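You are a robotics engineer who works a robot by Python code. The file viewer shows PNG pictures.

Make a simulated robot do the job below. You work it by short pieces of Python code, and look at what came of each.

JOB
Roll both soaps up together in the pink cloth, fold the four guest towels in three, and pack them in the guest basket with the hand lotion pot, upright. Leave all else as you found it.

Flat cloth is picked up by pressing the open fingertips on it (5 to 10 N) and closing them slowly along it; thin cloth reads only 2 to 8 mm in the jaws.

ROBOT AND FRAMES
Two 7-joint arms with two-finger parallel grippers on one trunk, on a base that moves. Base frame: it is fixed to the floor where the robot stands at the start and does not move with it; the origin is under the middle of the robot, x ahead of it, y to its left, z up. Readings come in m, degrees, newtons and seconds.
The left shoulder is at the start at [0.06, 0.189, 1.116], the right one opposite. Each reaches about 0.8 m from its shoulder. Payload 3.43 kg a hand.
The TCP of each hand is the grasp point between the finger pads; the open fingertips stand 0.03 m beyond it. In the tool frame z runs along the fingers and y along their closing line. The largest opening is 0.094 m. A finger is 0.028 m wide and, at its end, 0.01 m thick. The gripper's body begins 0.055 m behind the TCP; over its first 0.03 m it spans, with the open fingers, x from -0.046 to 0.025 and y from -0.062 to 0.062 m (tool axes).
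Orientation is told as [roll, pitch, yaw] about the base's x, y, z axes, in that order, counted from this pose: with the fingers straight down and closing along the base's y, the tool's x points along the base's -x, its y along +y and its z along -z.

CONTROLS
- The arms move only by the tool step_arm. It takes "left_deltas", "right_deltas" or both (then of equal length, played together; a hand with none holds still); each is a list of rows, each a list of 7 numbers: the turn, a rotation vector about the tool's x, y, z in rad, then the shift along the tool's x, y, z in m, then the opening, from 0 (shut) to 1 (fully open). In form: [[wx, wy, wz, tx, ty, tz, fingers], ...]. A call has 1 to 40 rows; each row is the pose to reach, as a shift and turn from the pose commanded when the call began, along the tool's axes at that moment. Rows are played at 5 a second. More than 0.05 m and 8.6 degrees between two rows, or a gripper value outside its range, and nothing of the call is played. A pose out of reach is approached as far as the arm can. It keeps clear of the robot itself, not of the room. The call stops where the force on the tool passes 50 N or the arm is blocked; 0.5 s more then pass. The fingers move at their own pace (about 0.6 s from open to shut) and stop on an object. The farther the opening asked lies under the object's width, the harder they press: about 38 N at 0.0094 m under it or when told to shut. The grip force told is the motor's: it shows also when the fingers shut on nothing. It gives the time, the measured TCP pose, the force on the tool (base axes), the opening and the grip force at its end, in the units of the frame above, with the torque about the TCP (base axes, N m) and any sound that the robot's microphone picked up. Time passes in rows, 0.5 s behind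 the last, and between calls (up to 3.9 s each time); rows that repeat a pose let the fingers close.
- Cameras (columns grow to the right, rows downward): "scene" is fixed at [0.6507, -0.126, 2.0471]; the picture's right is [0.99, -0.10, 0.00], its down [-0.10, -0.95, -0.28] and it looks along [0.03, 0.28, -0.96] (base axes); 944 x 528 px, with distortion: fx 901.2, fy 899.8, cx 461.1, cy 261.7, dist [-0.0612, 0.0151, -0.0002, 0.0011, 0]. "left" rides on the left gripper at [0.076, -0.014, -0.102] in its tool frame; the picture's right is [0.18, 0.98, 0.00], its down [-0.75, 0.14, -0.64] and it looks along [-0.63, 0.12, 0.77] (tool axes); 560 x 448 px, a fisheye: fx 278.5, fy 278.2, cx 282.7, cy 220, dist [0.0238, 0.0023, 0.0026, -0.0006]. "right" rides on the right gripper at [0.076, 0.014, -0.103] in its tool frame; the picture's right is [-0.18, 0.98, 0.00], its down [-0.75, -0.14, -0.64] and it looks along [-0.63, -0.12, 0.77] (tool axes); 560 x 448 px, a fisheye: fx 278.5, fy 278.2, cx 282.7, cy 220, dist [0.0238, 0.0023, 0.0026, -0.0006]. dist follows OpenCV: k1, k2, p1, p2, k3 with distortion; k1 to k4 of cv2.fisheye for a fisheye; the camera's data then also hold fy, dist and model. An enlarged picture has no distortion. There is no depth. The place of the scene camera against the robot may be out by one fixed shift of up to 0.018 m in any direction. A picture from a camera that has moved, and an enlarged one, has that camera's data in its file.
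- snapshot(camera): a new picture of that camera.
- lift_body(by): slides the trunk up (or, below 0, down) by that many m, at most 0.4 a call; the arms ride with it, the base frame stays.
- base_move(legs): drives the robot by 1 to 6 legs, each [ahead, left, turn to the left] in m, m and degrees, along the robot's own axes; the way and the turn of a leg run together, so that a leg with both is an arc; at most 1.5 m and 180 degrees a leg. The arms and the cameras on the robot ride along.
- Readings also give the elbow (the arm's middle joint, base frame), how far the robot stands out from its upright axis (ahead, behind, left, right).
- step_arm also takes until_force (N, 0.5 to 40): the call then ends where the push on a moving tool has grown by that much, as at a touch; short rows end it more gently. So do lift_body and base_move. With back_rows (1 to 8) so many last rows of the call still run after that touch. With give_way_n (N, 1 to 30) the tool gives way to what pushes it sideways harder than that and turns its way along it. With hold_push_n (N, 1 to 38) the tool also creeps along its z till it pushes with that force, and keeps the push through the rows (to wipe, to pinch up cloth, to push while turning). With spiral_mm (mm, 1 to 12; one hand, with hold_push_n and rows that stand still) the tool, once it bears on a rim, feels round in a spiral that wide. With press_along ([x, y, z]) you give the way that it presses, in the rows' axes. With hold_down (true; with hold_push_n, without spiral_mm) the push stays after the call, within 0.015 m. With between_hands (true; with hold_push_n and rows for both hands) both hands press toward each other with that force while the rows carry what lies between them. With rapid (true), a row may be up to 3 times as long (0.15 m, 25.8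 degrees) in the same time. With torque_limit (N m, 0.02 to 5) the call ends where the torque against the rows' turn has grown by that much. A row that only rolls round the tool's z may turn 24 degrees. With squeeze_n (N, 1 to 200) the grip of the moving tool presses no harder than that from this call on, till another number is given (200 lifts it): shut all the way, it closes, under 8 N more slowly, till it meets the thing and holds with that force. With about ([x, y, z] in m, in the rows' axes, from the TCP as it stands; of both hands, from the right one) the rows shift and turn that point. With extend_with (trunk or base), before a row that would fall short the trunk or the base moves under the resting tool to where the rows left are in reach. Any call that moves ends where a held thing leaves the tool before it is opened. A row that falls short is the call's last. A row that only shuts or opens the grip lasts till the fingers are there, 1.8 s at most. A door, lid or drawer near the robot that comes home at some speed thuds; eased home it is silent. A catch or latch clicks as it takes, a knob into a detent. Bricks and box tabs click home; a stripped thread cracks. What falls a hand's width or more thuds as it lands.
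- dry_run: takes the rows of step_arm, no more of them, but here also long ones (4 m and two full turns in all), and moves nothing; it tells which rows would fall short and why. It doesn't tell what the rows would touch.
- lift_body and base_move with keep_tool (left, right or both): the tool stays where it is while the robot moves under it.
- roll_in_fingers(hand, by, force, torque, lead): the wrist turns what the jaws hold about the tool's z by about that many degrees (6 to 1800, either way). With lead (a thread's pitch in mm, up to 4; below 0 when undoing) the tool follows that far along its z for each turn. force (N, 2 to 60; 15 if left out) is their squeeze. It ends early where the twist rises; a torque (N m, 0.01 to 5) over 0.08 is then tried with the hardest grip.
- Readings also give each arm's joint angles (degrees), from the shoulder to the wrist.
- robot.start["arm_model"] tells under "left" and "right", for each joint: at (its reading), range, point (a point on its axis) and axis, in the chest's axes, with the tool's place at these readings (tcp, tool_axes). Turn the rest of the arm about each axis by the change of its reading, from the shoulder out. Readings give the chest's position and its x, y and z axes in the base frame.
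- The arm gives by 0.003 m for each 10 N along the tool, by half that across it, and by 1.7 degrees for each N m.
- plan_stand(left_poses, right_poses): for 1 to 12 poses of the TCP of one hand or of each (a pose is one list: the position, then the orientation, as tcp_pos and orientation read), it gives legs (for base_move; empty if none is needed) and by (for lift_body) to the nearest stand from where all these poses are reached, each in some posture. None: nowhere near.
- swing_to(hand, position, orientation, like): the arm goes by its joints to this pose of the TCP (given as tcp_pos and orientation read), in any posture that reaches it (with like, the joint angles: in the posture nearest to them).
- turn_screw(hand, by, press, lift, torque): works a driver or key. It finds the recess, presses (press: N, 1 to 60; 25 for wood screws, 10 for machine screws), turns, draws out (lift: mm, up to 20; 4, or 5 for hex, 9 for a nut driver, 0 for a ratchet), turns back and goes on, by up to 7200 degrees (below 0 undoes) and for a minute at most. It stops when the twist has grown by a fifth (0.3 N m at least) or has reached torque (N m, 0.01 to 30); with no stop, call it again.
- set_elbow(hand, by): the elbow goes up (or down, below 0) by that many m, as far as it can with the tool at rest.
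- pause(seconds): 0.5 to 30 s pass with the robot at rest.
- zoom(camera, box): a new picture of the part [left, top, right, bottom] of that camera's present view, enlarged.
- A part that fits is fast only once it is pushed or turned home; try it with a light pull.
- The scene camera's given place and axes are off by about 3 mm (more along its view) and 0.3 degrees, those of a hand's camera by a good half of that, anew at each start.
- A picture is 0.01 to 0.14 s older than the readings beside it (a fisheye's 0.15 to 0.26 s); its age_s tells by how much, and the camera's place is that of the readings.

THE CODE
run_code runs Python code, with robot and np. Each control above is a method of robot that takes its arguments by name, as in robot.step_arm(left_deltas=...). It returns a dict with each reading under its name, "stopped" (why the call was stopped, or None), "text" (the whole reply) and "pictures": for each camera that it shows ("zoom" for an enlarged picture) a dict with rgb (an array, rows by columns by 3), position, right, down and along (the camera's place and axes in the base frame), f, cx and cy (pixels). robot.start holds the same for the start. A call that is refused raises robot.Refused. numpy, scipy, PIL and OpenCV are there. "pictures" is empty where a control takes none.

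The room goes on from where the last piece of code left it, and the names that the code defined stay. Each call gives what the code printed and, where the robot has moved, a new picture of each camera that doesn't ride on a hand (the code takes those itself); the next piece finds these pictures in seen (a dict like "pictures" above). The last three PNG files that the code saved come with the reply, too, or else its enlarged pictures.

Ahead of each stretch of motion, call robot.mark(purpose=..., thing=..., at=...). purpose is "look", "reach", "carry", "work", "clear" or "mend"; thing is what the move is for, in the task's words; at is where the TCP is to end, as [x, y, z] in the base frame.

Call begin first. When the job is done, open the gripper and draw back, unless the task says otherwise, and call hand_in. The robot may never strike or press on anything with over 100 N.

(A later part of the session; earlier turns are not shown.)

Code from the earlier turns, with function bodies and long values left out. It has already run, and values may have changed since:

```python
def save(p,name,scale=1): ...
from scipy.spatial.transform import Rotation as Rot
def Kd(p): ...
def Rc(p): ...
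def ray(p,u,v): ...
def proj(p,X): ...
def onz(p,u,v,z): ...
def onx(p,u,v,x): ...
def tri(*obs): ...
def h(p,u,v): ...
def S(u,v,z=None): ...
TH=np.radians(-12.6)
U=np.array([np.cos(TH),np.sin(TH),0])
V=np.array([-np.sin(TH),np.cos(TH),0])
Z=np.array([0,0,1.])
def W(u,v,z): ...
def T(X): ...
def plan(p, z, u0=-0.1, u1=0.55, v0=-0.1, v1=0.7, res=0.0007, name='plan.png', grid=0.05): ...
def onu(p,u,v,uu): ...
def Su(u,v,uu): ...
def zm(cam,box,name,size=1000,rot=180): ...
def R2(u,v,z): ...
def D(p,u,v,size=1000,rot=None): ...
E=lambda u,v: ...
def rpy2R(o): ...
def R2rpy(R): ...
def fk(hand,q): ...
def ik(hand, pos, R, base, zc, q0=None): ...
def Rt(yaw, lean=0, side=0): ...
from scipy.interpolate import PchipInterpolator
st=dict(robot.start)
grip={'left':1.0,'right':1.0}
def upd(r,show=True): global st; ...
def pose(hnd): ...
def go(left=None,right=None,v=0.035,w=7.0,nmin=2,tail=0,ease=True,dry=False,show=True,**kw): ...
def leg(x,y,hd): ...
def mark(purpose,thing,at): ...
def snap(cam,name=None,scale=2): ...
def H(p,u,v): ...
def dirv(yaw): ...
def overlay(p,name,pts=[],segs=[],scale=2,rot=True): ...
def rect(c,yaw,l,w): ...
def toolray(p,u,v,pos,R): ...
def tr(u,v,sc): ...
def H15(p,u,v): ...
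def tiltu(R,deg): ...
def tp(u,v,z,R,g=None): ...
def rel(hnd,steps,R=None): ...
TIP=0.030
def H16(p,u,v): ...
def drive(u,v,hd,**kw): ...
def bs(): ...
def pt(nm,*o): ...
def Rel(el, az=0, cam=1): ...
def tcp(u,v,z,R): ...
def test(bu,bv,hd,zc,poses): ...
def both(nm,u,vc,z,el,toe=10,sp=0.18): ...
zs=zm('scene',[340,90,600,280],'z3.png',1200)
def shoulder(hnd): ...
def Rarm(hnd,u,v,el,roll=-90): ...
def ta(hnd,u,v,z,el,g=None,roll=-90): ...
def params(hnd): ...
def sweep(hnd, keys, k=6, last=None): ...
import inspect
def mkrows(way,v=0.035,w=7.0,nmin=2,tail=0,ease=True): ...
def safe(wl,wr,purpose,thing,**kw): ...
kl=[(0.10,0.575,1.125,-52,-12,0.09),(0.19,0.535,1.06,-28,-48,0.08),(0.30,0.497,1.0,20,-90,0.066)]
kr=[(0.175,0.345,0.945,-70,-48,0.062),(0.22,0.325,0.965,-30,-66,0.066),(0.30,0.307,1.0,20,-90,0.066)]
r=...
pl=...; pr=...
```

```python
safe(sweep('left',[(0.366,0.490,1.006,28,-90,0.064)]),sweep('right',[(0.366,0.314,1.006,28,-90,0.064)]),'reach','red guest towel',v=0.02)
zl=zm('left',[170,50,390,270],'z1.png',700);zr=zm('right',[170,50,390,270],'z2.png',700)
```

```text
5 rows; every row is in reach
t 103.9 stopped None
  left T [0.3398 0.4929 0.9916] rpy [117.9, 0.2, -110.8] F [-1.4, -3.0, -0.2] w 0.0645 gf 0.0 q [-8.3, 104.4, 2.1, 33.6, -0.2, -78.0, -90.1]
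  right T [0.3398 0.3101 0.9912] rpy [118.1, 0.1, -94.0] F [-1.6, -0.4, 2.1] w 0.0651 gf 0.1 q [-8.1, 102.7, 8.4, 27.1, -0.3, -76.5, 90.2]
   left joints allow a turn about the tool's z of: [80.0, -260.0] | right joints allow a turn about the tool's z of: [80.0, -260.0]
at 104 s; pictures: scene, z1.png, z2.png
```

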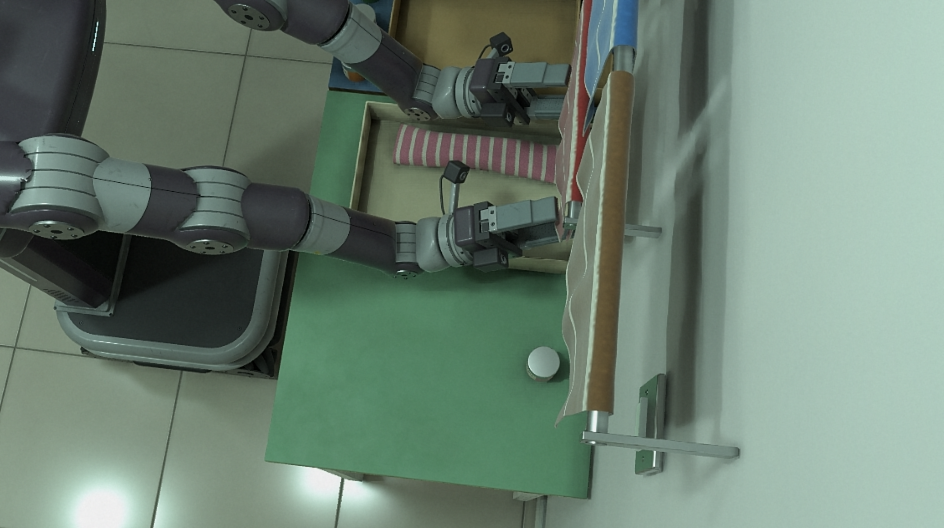

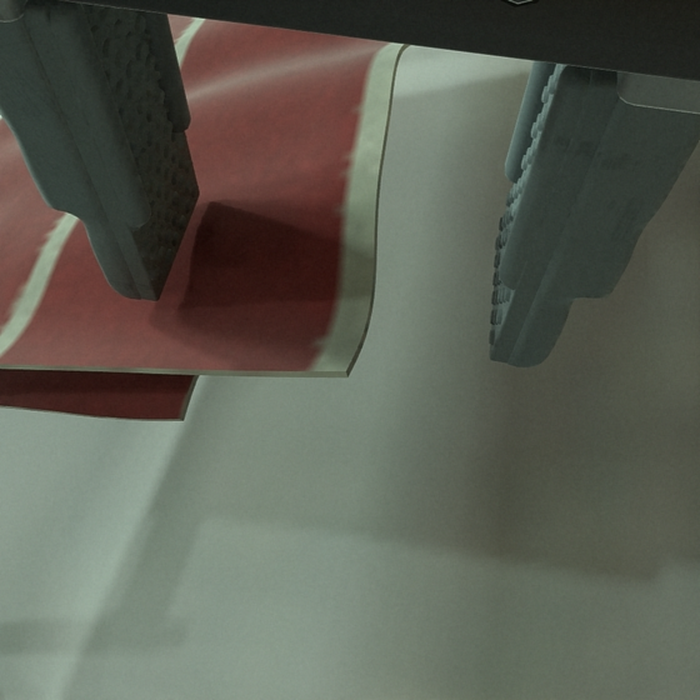

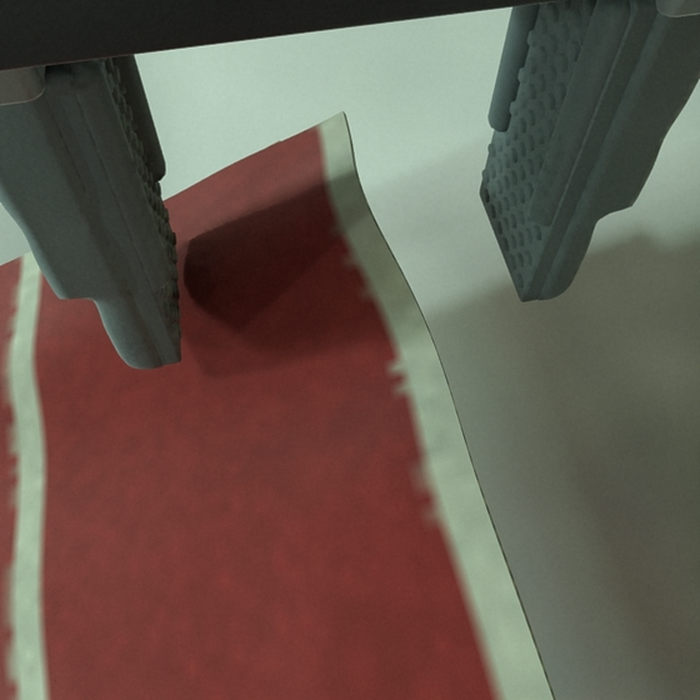

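```python
go([(None,None,0.0)],[(None,None,0.0)],nmin=6,ease=False,tail=2,squeeze_n=20)
zl=zm('left',[170,50,390,270],'z1.png',700);zr=zm('right',[170,50,390,270],'z2.png',700)
```

```text
t 108.6 stopped None
  left T [0.3396 0.493  0.9922] rpy [117.8, 0.3, -110.8] F [-1.3, -2.7, -0.3] w 0.0019 gf 19.0 q [-8.3, 103.8, 2.5, 34.0, -0.3, -78.2, -90.2]
  right T [0.3391 0.3099 0.9916] rpy [118.3, 0.1, -94.0] F [-1.4, -0.3, 2.2] w 0.0019 gf 19.5 q [-8.1, 102.6, 8.6, 27.1, -0.2, -76.8, 90.3]
   left joints allow a turn about the tool's z of: [80.0, -260.0] | right joints allow a turn about the tool's z of: [80.0, -260.0]
at 109 s; pictures: scene, z1.png, z2.png
```

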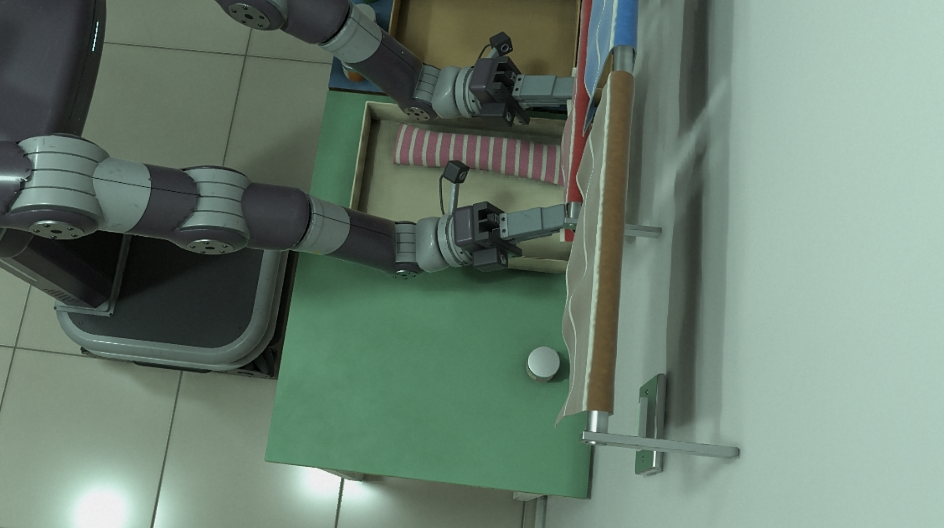

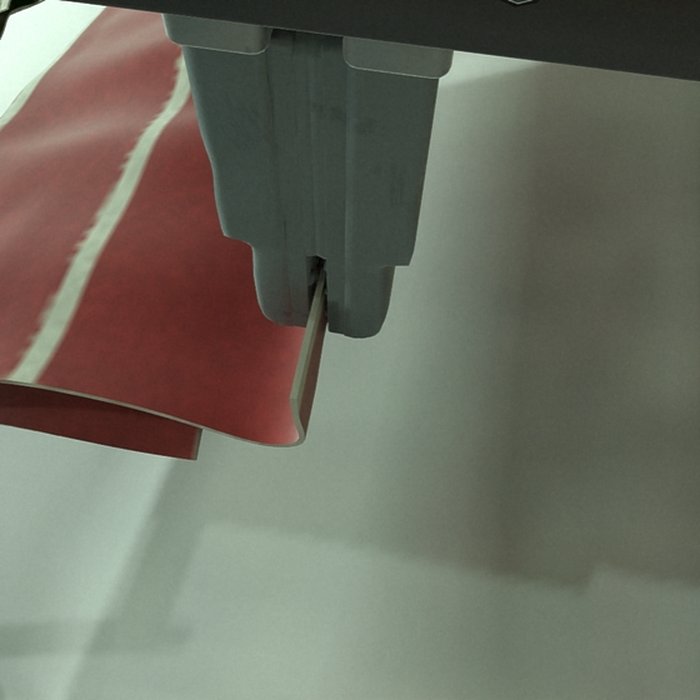

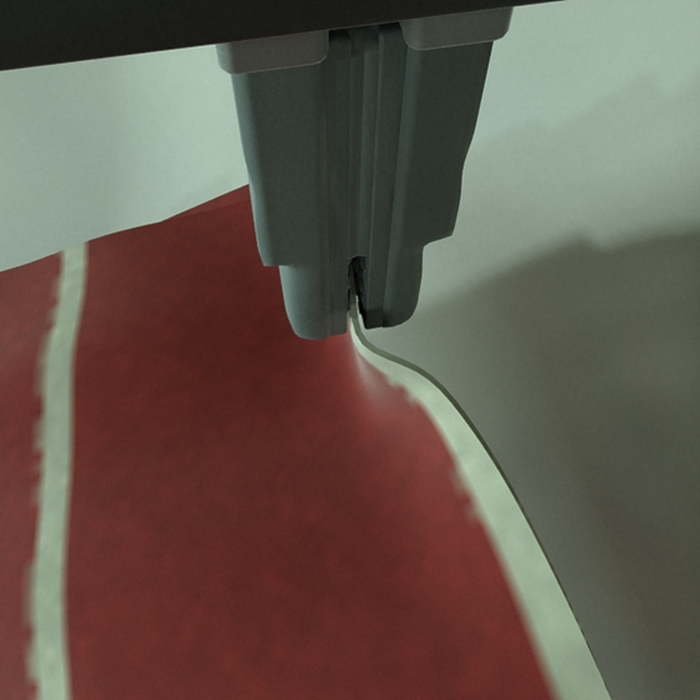

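```python
def pair(keys,vc,sp):
    # keys: (u,z,el[,opening]); hands side by side about vc
    return [sweep(hnd,[(k[0],vc+s*sp/2,k[1],k[2],-90,k[3] if len(k)>3 else None) for k in keys]) for hnd,s in (('left',1),('right',-1))]
wl,wr=pair([(0.31,1.02,18),(0.17,1.115,-12),(0.04,1.20,-40)],0.402,0.175)
safe(wl,wr,'carry','red guest towel',v=0.028,w=6)
pl=snap('left','l.png',1.6);pr=snap('right','r.png',1.6)
```

```text
16 rows; every row is in reach
t 113.6 stopped None
  left T [0.0181 0.4952 1.2179] rpy [50.3, 0.1, -117.4] F [-2.1, -0.4, 0.8] w 0.0019 gf 19.1 q [-15.3, -13.9, 11.4, 137.3, 2.7, -5.0, -92.6]
  right T [0.0186 0.3099 1.2203] rpy [50.1, 0.1, -87.4] F [-1.2, -1.2, -0.6] w 0.0019 gf 19.1 q [-15.8, -15.4, 13.4, 135.6, 8.2, -3.7, 82.3]
   left joints allow a turn about the tool's z of: [100.0, -270.0] | right joints allow a turn about the tool's z of: [110.0, -270.0]
at 115 s; pictures: scene, l.png, r.png
```

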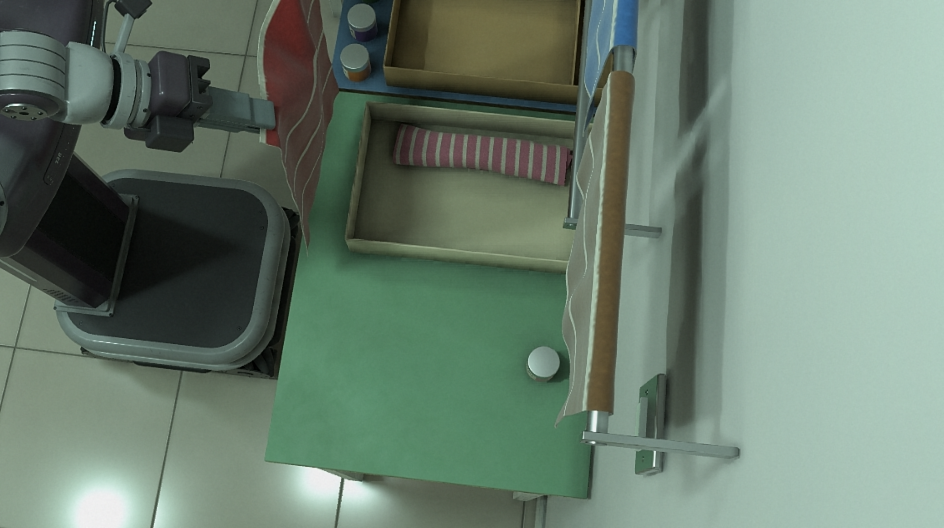

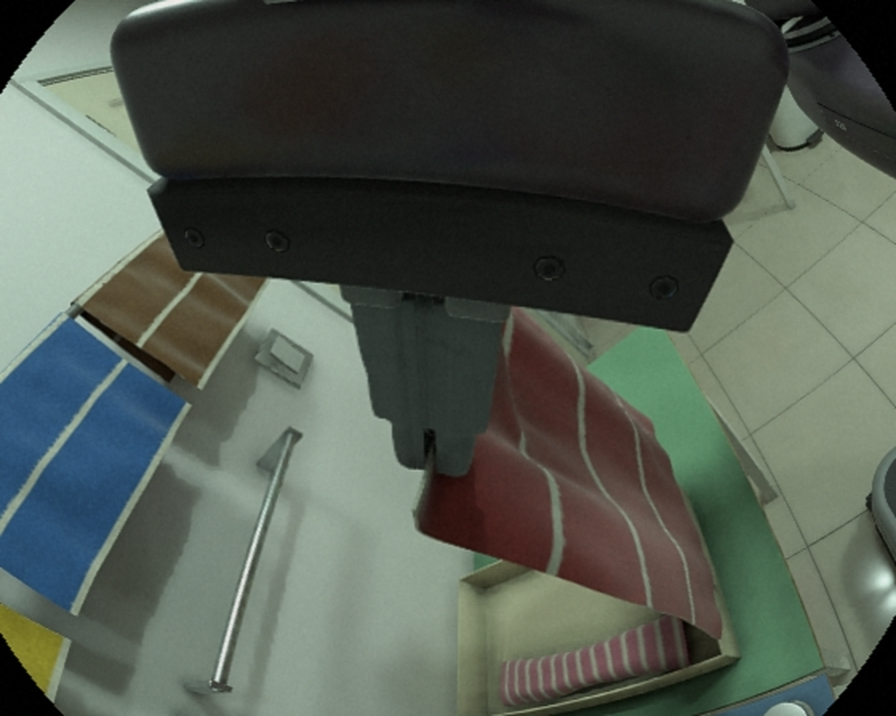

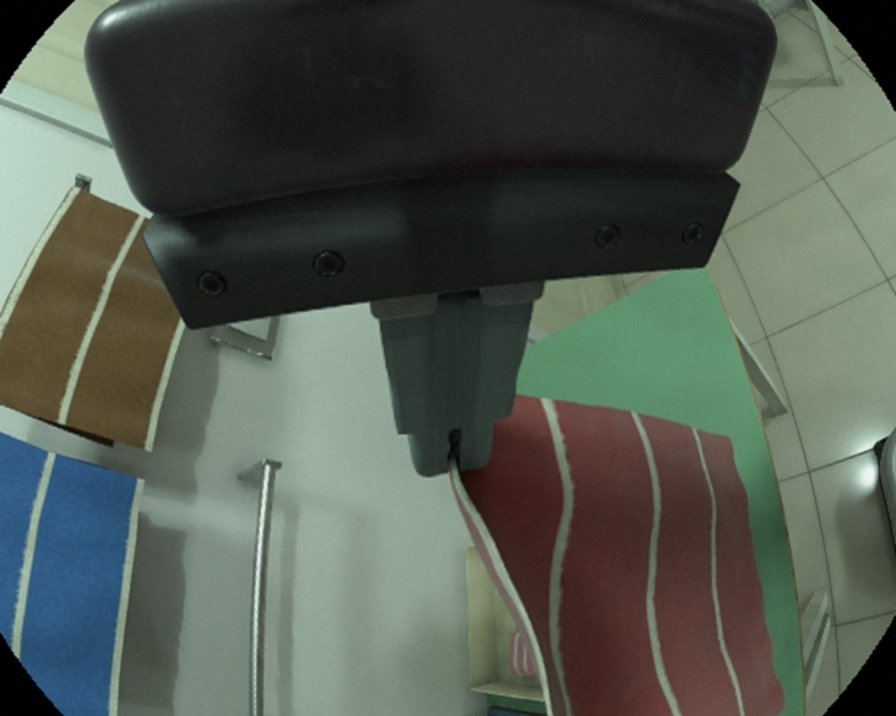

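```python
mark('carry','red guest towel',W(0.22,0.25,0.84))
drive(-0.445,0.163,0)
print(np.round(params('left'),3),np.round(params('right'),3))
wl,wr=pair([(-0.018,1.07,-46),(0.0,0.975,-52),(0.11,0.875,-62),(0.222,0.808,-72)],0.165,0.175)
safe(wl,wr,'carry','red guest towel',v=0.03,w=6)
pl=snap('left','l.png',1.6);pr=snap('right','r.png',1.6)
```

```text
t 117.3 stopped None
  left T [-0.0332  0.2569  1.2179] rpy [50.3, 0.1, -117.2] F [-2.7, -0.8, 0.4] w 0.0019 gf 19.5 q [-15.3, -14.0, 11.4, 137.3, 2.7, -5.0, -92.6]
  right T [-0.0314  0.0712  1.2201] rpy [50.1, 0.1, -87.2] F [-1.2, -1.1, -0.3] w 0.0019 gf 19.0 q [-15.8, -15.2, 13.4, 135.5, 8.3, -3.8, 82.2]
base T [-0.4418  0.1606] hd 0.4 chest z 1.2004
[ -0.011   0.251   1.199 -39.7   -90.054   0.   ] [ -0.009   0.077   1.201 -39.9   -90.333   0.   ]
19 rows; every row is in reach
t 122.5 stopped None
  left T [0.2138 0.2545 0.8356] rpy [17.9, 0.0, -111.9] F [-1.4, -0.2, 0.8] w 0.0019 gf 19.5 q [-9.5, 84.3, 2.9, 45.6, 0.1, 29.2, -90.2]
  right T [0.2134 0.0771 0.8364] rpy [18.0, 0.0, -92.6] F [-0.7, -0.4, -0.4] w 0.0019 gf 18.8 q [-9.6, 82.7, 5.2, 45.3, -0.2, 28.6, 90.1]
   left joints allow a turn about the tool's z of: [80.0, -260.0] | right joints allow a turn about the tool's z of: [80.0, -260.0]
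at 123 s; pictures: scene, l.png, r.png
```

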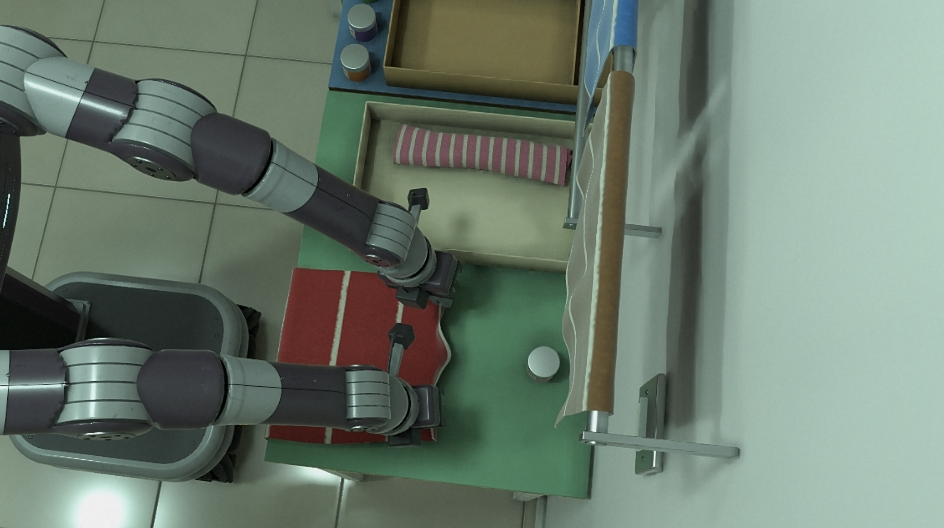

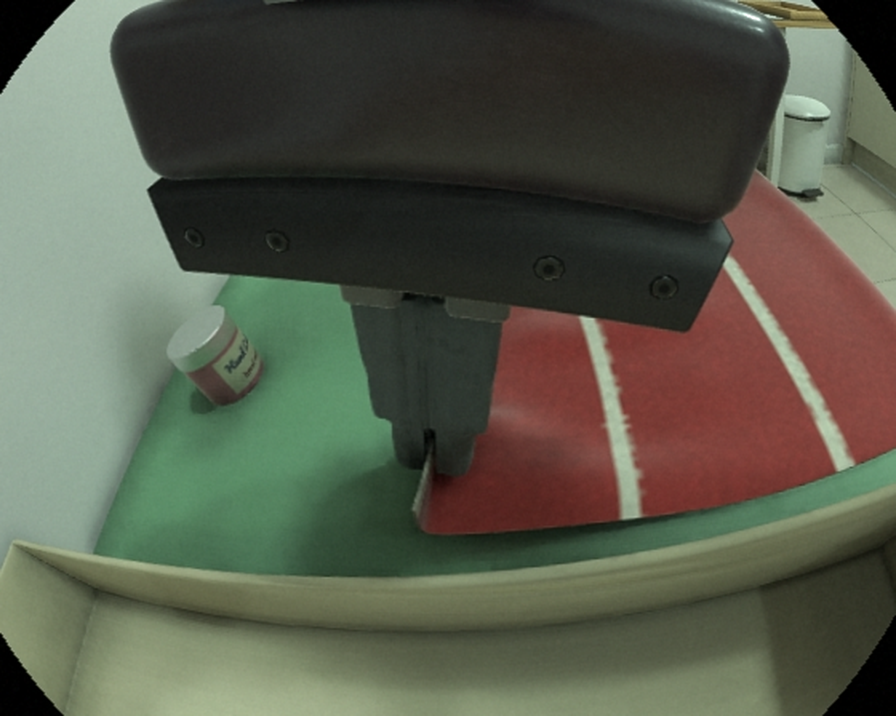

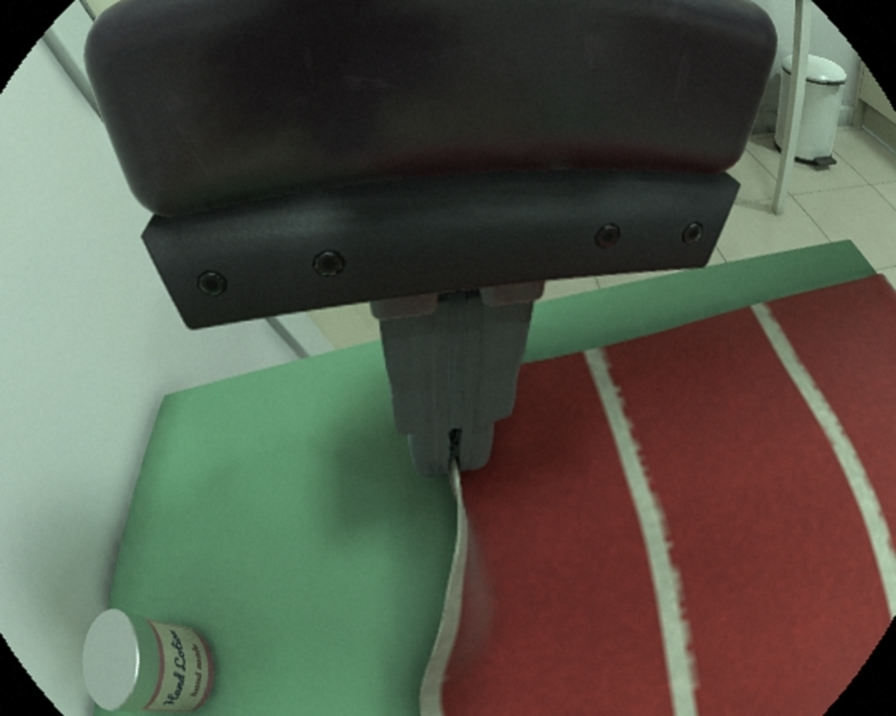

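```python
wl,wr=pair([(0.225,0.812,-72,0.02),(0.228,0.835,-74,0.04)],0.165,0.175)
RP=Rt(-90)
wl+= [tp(0.185,0.254,0.842,tiltu(Rt(-94),-9),0.042),tp(0.143,0.256,0.815,RP,0.042)]
wr+= [tp(0.185,0.077,0.840,tiltu(Rt(-86),-9),0.042),tp(0.143,0.076,0.813,RP,0.042)]
vv=[0.002]*6+[0.012]*6+[0.025]*2
safe(wl,wr,'reach','red guest towel',v=vv,w=6)
pl=snap('left','l.png');pr=snap('right','r.png')
```

```text
10 rows; every row is in reach
t 126.0 stopped None
  left T [0.142  0.2565 0.846 ] rpy [0.0, -0.1, -102.4] F [0.1, -0.3, 0.4] w 0.0409 gf 0.1 q [-10.5, 78.2, 4.3, 52.7, 0.0, 44.6, -79.7]
  right T [0.1429 0.0753 0.8435] rpy [0.0, -0.1, -102.7] F [0.3, 0.0, 0.4] w 0.0406 gf 0.0 q [-10.7, 78.0, 6.0, 51.2, -0.1, 44.6, 101.4]
   left joints allow a turn about the tool's z of: [90.0, -250.0] | right joints allow a turn about the tool's z of: [70.0, -270.0]
at 126 s; pictures: scene, l.png, r.png
```

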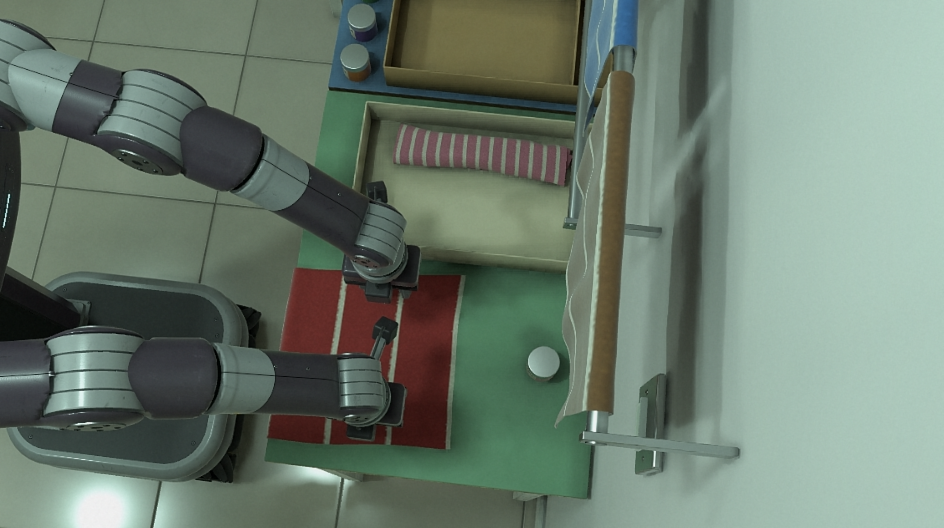

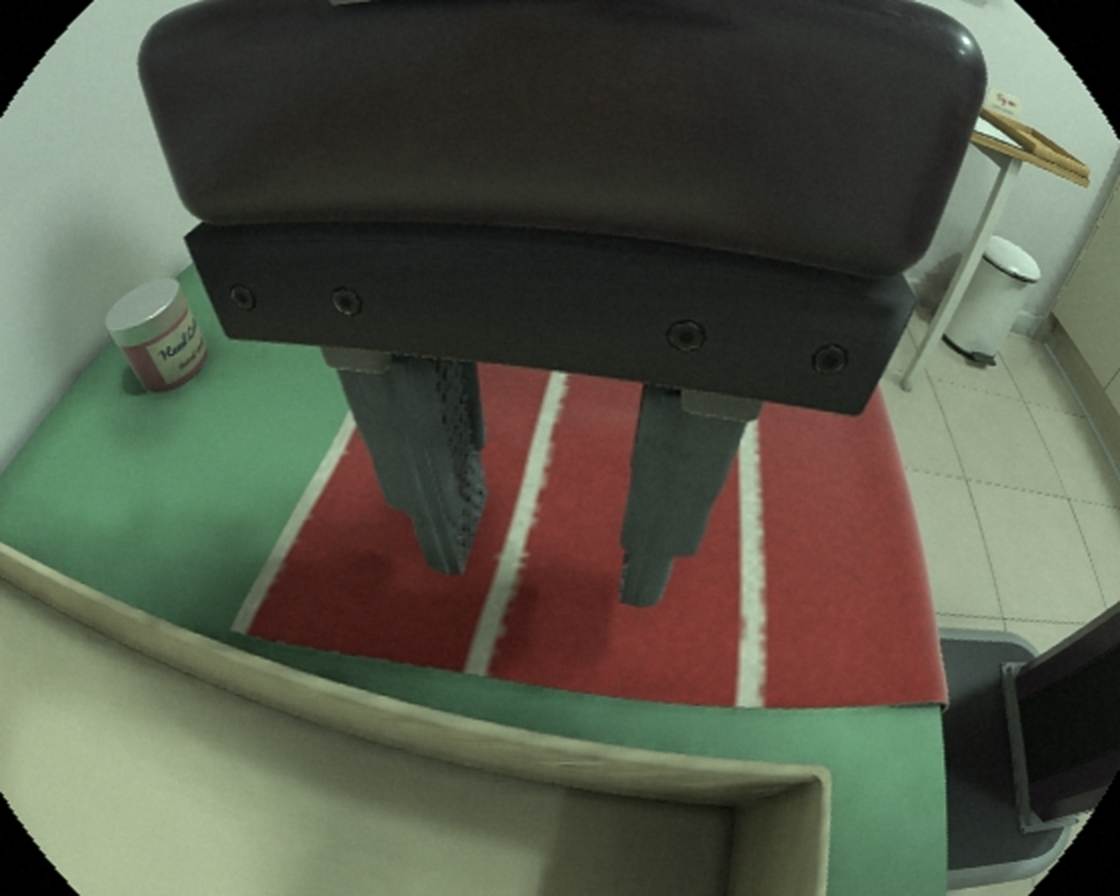

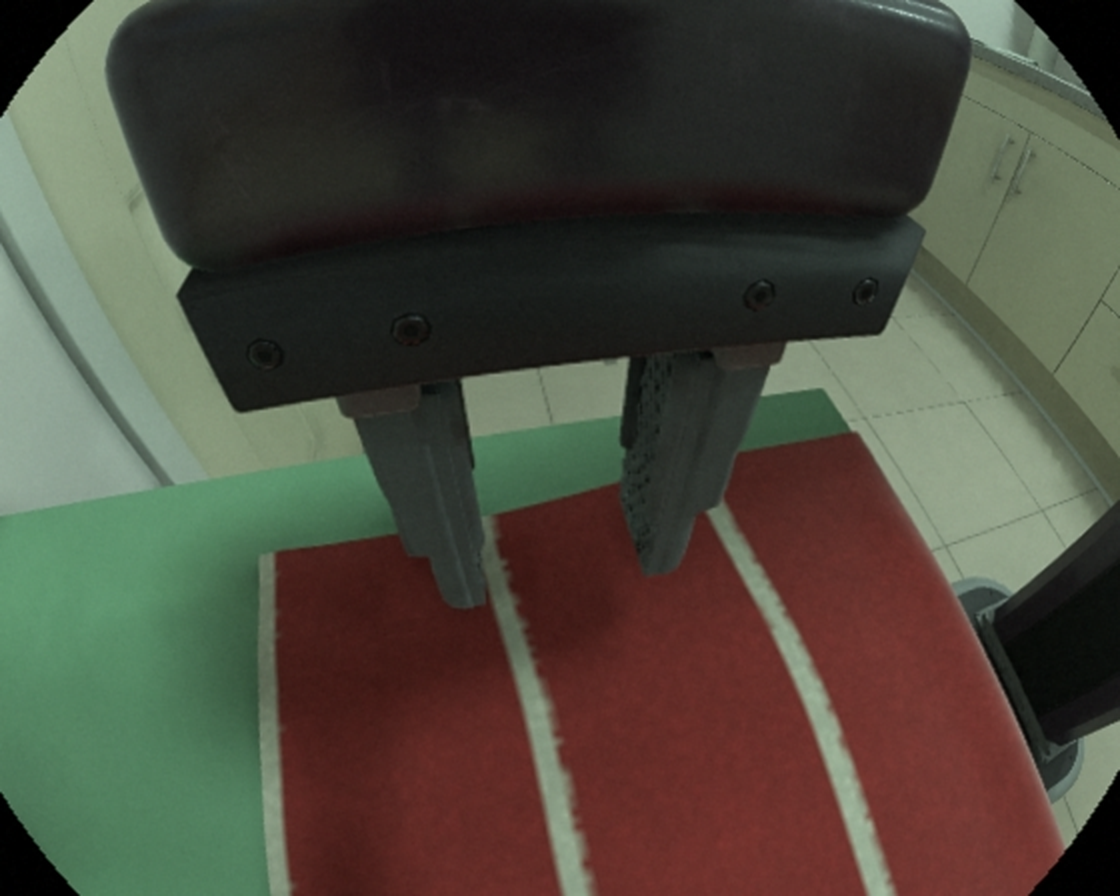

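```python
ps=snap('scene')
for z in (0.779,0.783):
    print(z,'L hem',T(onz(*H(pl,232,629),z)),T(onz(*H(pl,285,535),z)),'s1',T(onz(*H(pl,463,672),z)),'s2',T(onz(*H(pl,736,707),z)),'edge',T(onz(*H(pl,945,703),z)))
    print(z,'R hem',T(onz(*H(pr,259,555),z)),T(onz(*H(pr,258,670),z)),'s1',T(onz(*H(pr,480,519),z)),T(onz(*H(pr,500,640),z)),'s2',T(onz(*H(pr,706,512),z)),'edge',T(onz(*H(pr,858,432),z)),'corner',T(onz(*H(pr,824,389),z-0.002)))
plan(ps,0.778,u0=-0.02,u1=0.45,v0=-0.02,v1=0.56,res=0.0005,name='plan.png',grid=0.02)
```

```text
0.779 L hem [0.2497 0.293  0.779 ] [0.2465 0.2516 0.779 ] s1 [0.1649 0.2854 0.779 ] s2 [0.0794 0.2827 0.779 ] edge [0.0011 0.2774 0.779 ]
0.779 R hem [0.2482 0.0412 0.779 ] [0.2445 0.0867 0.779 ] s1 [0.1632 0.0386 0.779 ] [0.1623 0.0857 0.779 ] s2 [0.0814 0.0516 0.779 ] edge [-0.0051  0.0264  0.779 ] corner [-0.0042 -0.0039  0.777 ]
0.783 L hem [0.2468 0.294  0.783 ] [0.2437 0.2535 0.783 ] s1 [0.164  0.2865 0.783 ] s2 [0.0806 0.2838 0.783 ] edge [0.0041 0.2787 0.783 ]
0.783 R hem [0.2461 0.0439 0.783 ] [0.2424 0.0883 0.783 ] s1 [0.163  0.0413 0.783 ] [0.1622 0.0873 0.783 ] s2 [0.0832 0.054  0.783 ] edge [-0.0012  0.0294  0.783 ] corner [-0.0004 -0.0002  0.781 ]
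at 126 s; pictures: plan.png
```

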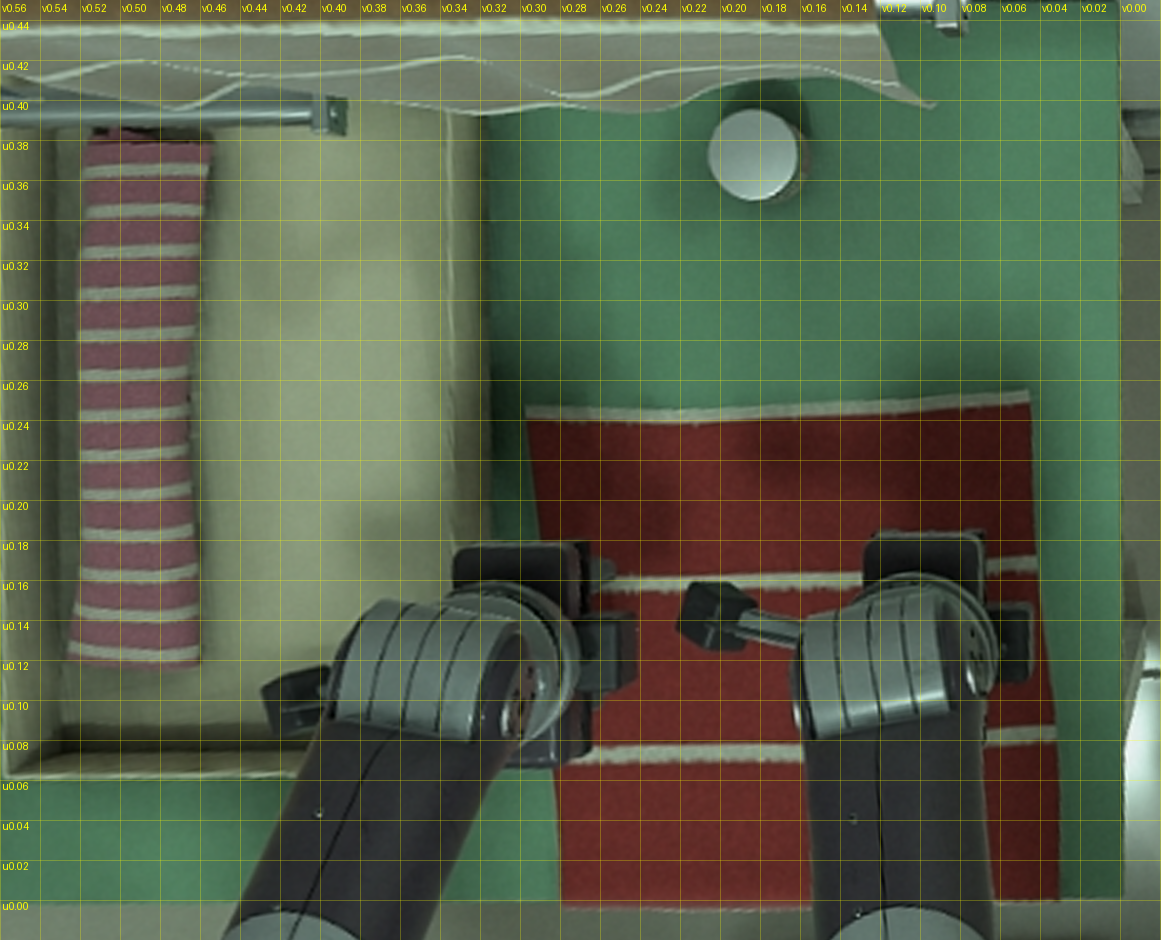

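```python
wl=[(W(0.1395,0.260,0.820),RP,0.042),(W(0.1395,0.260,0.811),RP,0.042)];wr=[(W(0.1385,0.080,0.818),RP,0.042),(W(0.1385,0.080,0.809),RP,0.042)]
safe(wl,wr,'reach','red guest towel',v=[0.015,0.005])
```

```text
6 rows; every row is in reach
t 127.4 stopped None
  left T [0.1398 0.2597 0.8119] rpy [-0.1, 0.0, -102.4] F [-0.8, 0.2, 3.7] w 0.0409 gf 0.1 q [-10.3, 83.9, 4.0, 48.3, 0.0, 43.7, -79.9]
  right T [0.1382 0.0808 0.8092] rpy [0.1, -0.1, -102.7] F [0.3, -0.1, 0.2] w 0.0406 gf 0.1 q [-11.4, 83.5, 5.7, 47.2, -0.2, 43.4, 102.1]
   left joints allow a turn about the tool's z of: [90.0, -250.0] | right joints allow a turn about the tool's z of: [70.0, -270.0]
at 127 s; pictures: scene
```

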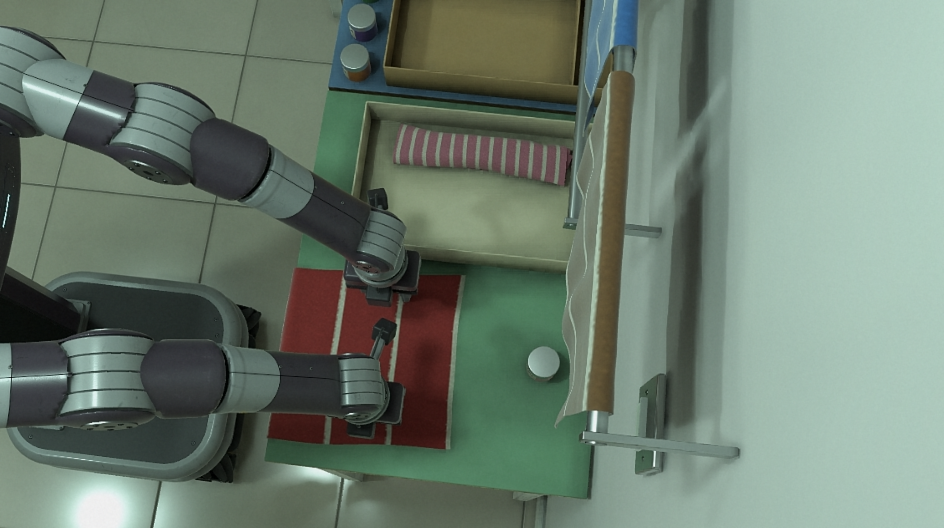

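```python
def pinch(g=0.042,n=8,pre=3,F=6):
    g0=g/0.094
    rows=[[0,0,0,0,0,0,g0]]*pre+[[0,0,0,0,0,0,g0*(1-(i+1)/n)] for i in range(n)]+[[0,0,0,0,0,0,0]]
    r=robot.step_arm(left_deltas=rows,right_deltas=rows,hold_push_n=F);grip['left']=grip['right']=0;return upd(r)
mark('work','red guest towel',pose('left')[0])
pinch()
zl=zm('left',[170,50,390,270],'z1.png',700);zr=zm('right',[170,50,390,270],'z2.png',700)
```

```text
t 138.2 stopped stopped in row 10 (left hand): the held thing left the tool; the commanded pose is now the measured one
  left T [0.1406 0.2589 0.8123] rpy [0.2, 0.2, -102.5] F [-0.3, -0.5, 1.0] w 0.0059 gf 0.9 q [-10.4, 83.7, 4.2, 48.4, -0.4, 43.4, -79.6]
  right T [0.1389 0.0811 0.808 ] rpy [-0.4, 0.0, -102.6] F [0.5, 0.3, 1.0] w 0.0084 gf 14.3 q [-11.4, 84.4, 5.2, 46.0, 0.1, 44.6, 101.7]
   left joints allow a turn about the tool's z of: [90.0, -250.0] | right joints allow a turn about the tool's z of: [70.0, -270.0] | stopped in row 10 (left hand): the held thing left the tool; the commanded pose is now the measured one
at 139 s; pictures: scene, z1.png, z2.png
```

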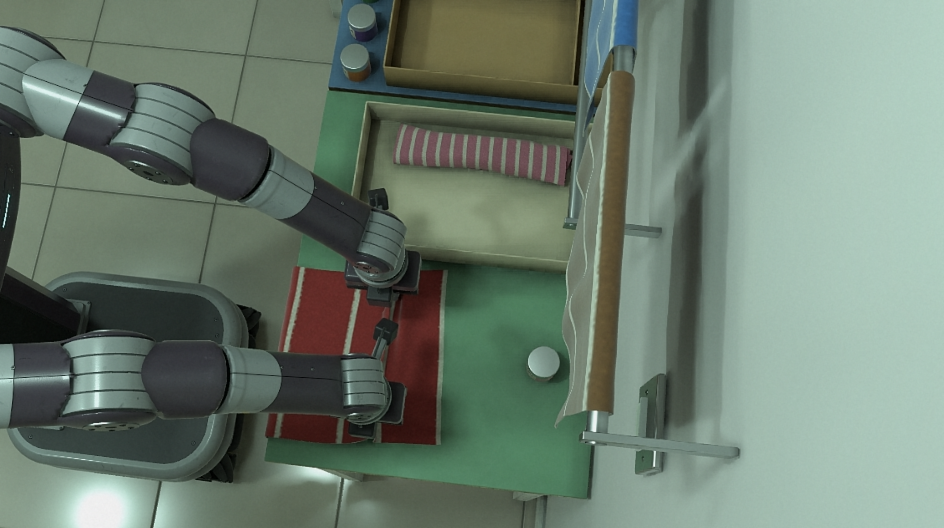

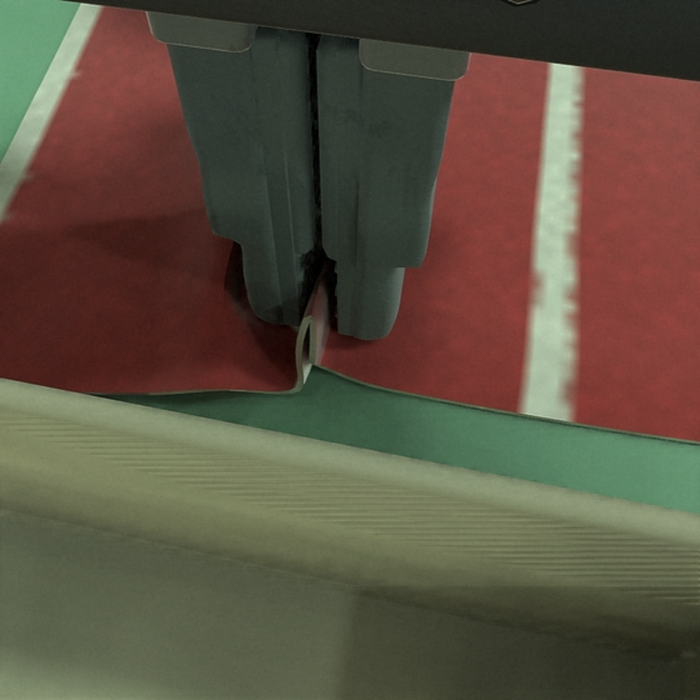

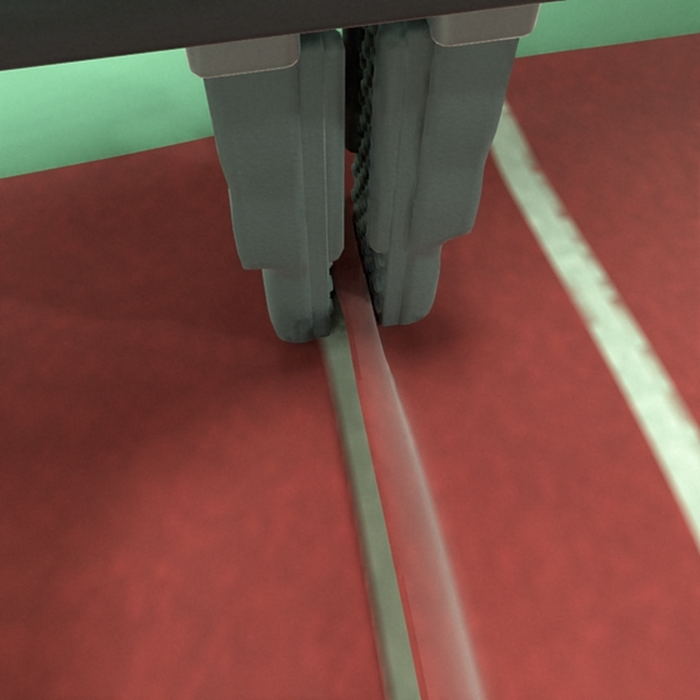

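```python
go([(None,None,0.0)],[(None,None,0.0)],nmin=1,tail=1,squeeze_n=25)
zl=zm('left',[170,50,390,270],'z1.png',700);zr=zm('right',[170,50,390,270],'z2.png',700)
```

```text
t 139.7 stopped None
  left T [0.1404 0.2588 0.8122] rpy [0.1, 0.1, -102.5] F [0.1, -0.6, 0.8] w 0.0028 gf 23.5 q [-10.4, 83.9, 4.1, 48.2, -0.2, 43.7, -79.8]
  right T [0.1396 0.0814 0.8082] rpy [-0.5, 0.0, -102.6] F [0.1, 0.7, 0.8] w 0.0077 gf 20.4 q [-11.4, 84.7, 5.0, 45.6, 0.1, 45.0, 101.7]
   left joints allow a turn about the tool's z of: [90.0, -250.0] | right joints allow a turn about the tool's z of: [70.0, -270.0]
at 140 s; pictures: scene, z1.png, z2.png
```

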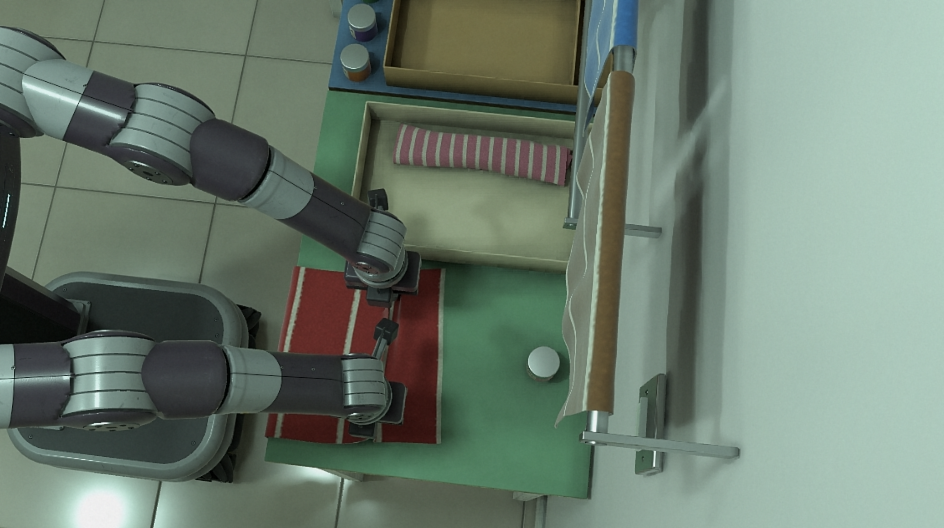

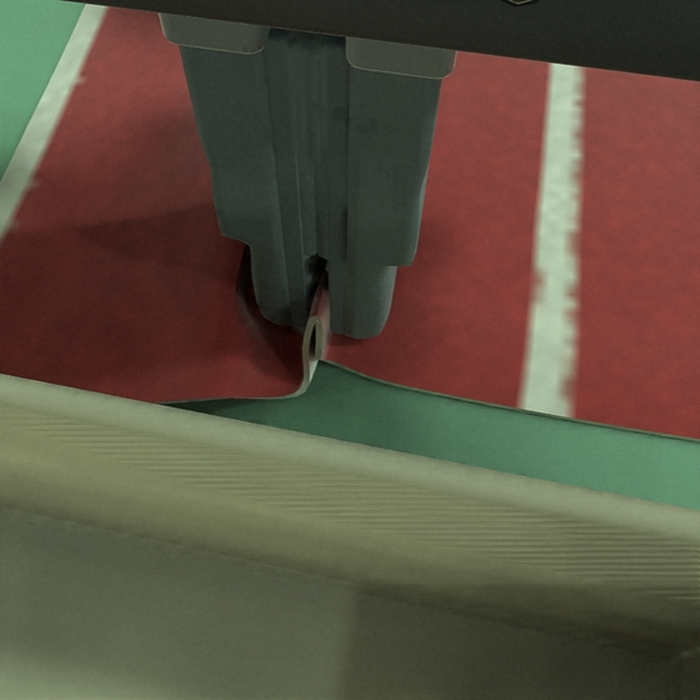

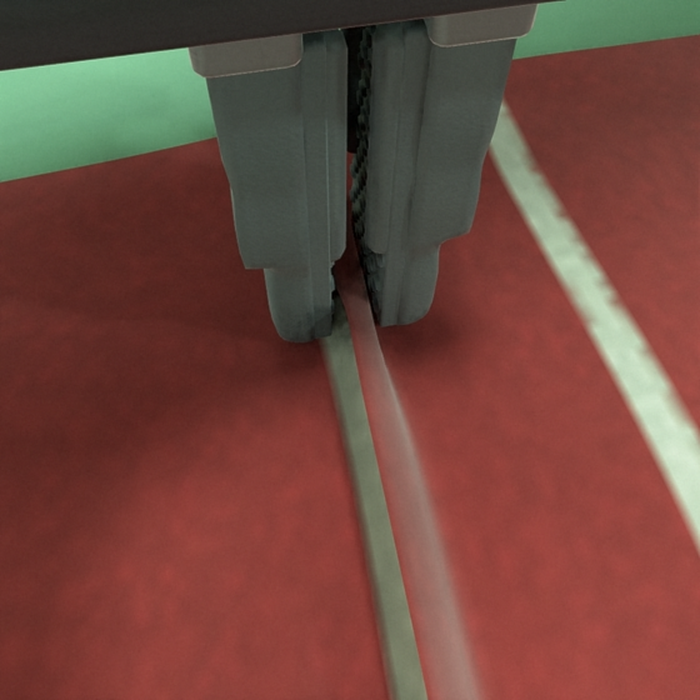

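```python
def bar(c,z,phi,lam,sp=0.178,g=None,tilt=0):
    d=np.array([np.cos(np.radians(phi)),np.sin(np.radians(phi))])*sp/2
    R=Rot.from_rotvec(dirv(phi)*np.radians(tilt)).as_matrix()@Rt(phi-180,lam)
    return tp(c[0]+d[0],c[1]+d[1],z,R,g),tp(c[0]-d[0],c[1]-d[1],z,R,g)
def bars(keys,k=4,sp=0.178):
    # keys: (cu,cv,z,phi,lam,tilt); the first is the present state
    K=np.array(keys,float);n=len(K)-1;Q=PchipInterpolator(np.arange(n+1),K)(np.arange(1,n*k+1)/k)
    o=[bar(q[:2],q[2],q[3],q[4],sp,None,q[5]) for q in Q];return [a for a,b in o],[b for a,b in o]
def tips():
    o=[]
    for hnd in ('left','right'):
        p,R=pose(hnd);o.append(T(p+TIP*R[:,2]))
    return o
def barstate():
    a,b=tips();c=(a+b)/2;return [c[0],c[1],c[2],np.degrees(np.arctan2(a[1]-b[1],a[0]-b[0]))%360,np.linalg.norm((a-b)[:2])]
def baseT():
    x,y,hd=st['robot x, y, heading'];return (*T([x,y,0])[:2],(hd-np.degrees(TH)+180)%360-180)
def before(c,phi,stand):
    # where c must be now so that it lies at c after driving to stand
    b=baseT();a=np.radians(b[2]-stand[2]);d=np.array(c)-stand[:2]
    return (b[0]+d[0]*np.cos(a)-d[1]*np.sin(a),b[1]+d[0]*np.sin(a)+d[1]*np.cos(a)),phi+b[2]-stand[2]
STAND=np.array([-0.28,0.22,30.])
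s0=barstate();print(s0)
cA,phA=before((0.17,0.43),180,STAND);print(cA,phA)
keys=[(s0[0],s0[1],s0[2],90,0,0),(s0[0]-0.004,s0[1],0.83,90,0,0),(0.09,0.16,0.94,104,4,0),(0.06,0.135,1.035,128,9,0),(cA[0],cA[1],1.07,phA,12,0)]
wl,wr=bars(keys)
r=go(wl,wr,dry=True,v=0.028,w=6)
```

```text
[np.float64(0.13989184610001504), np.float64(0.17014014756806964), np.float64(0.780200616846604), np.float64(89.6371922750873), np.float64(0.17750626761614477)]
(np.float64(0.05329308557243616), np.float64(0.12101230835746563)) 150.4
17 rows; every row is in reach
at 140 s; pictures: scene
```

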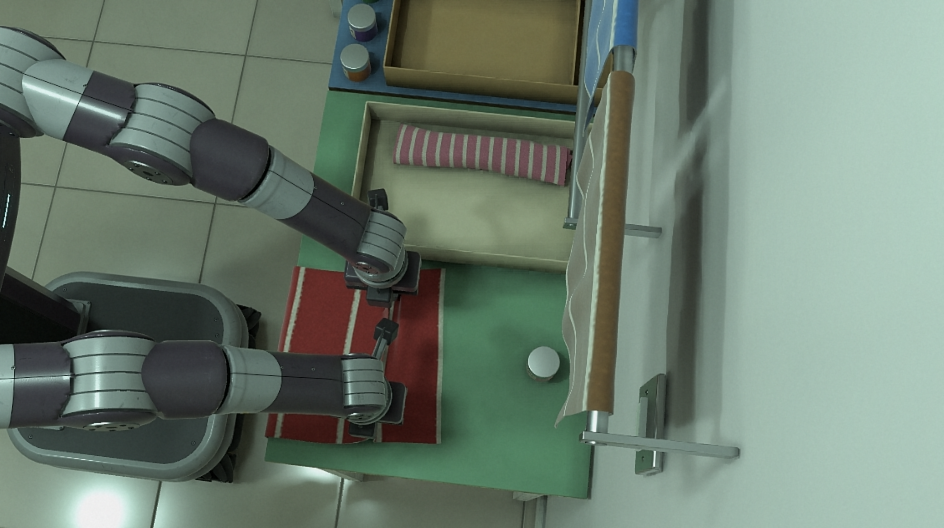

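```python
wl,wr=bars(keys,sp=0.177)
mark('work','red guest towel',wl[-1][0])
go(wl,wr,v=[0.015,0.028,0.028,0.028],w=6)
pl=snap('left','l.png',1.6);pr=snap('right','r.png',1.6)
```

```text
t 143.7 stopped None
  left T [-0.0296  0.1671  1.0981] rpy [0.2, -12.1, -42.2] F [1.4, -1.6, 0.1] w 0.0028 gf 22.9 q [-27.7, 14.9, 14.1, 109.1, 0.6, 29.7, -2.8]
  right T [0.1223 0.0801 1.0989] rpy [-0.1, -12.2, -42.1] F [-2.7, 1.6, -0.4] w 0.0071 gf 20.9 q [-15.1, 37.8, 7.3, 76.9, -11.4, 49.7, 51.8]
   left joints allow a turn about the tool's z of: [170.0, -170.0] | right joints allow a turn about the tool's z of: [120.0, -220.0]
at 145 s; pictures: scene, l.png, r.png
```

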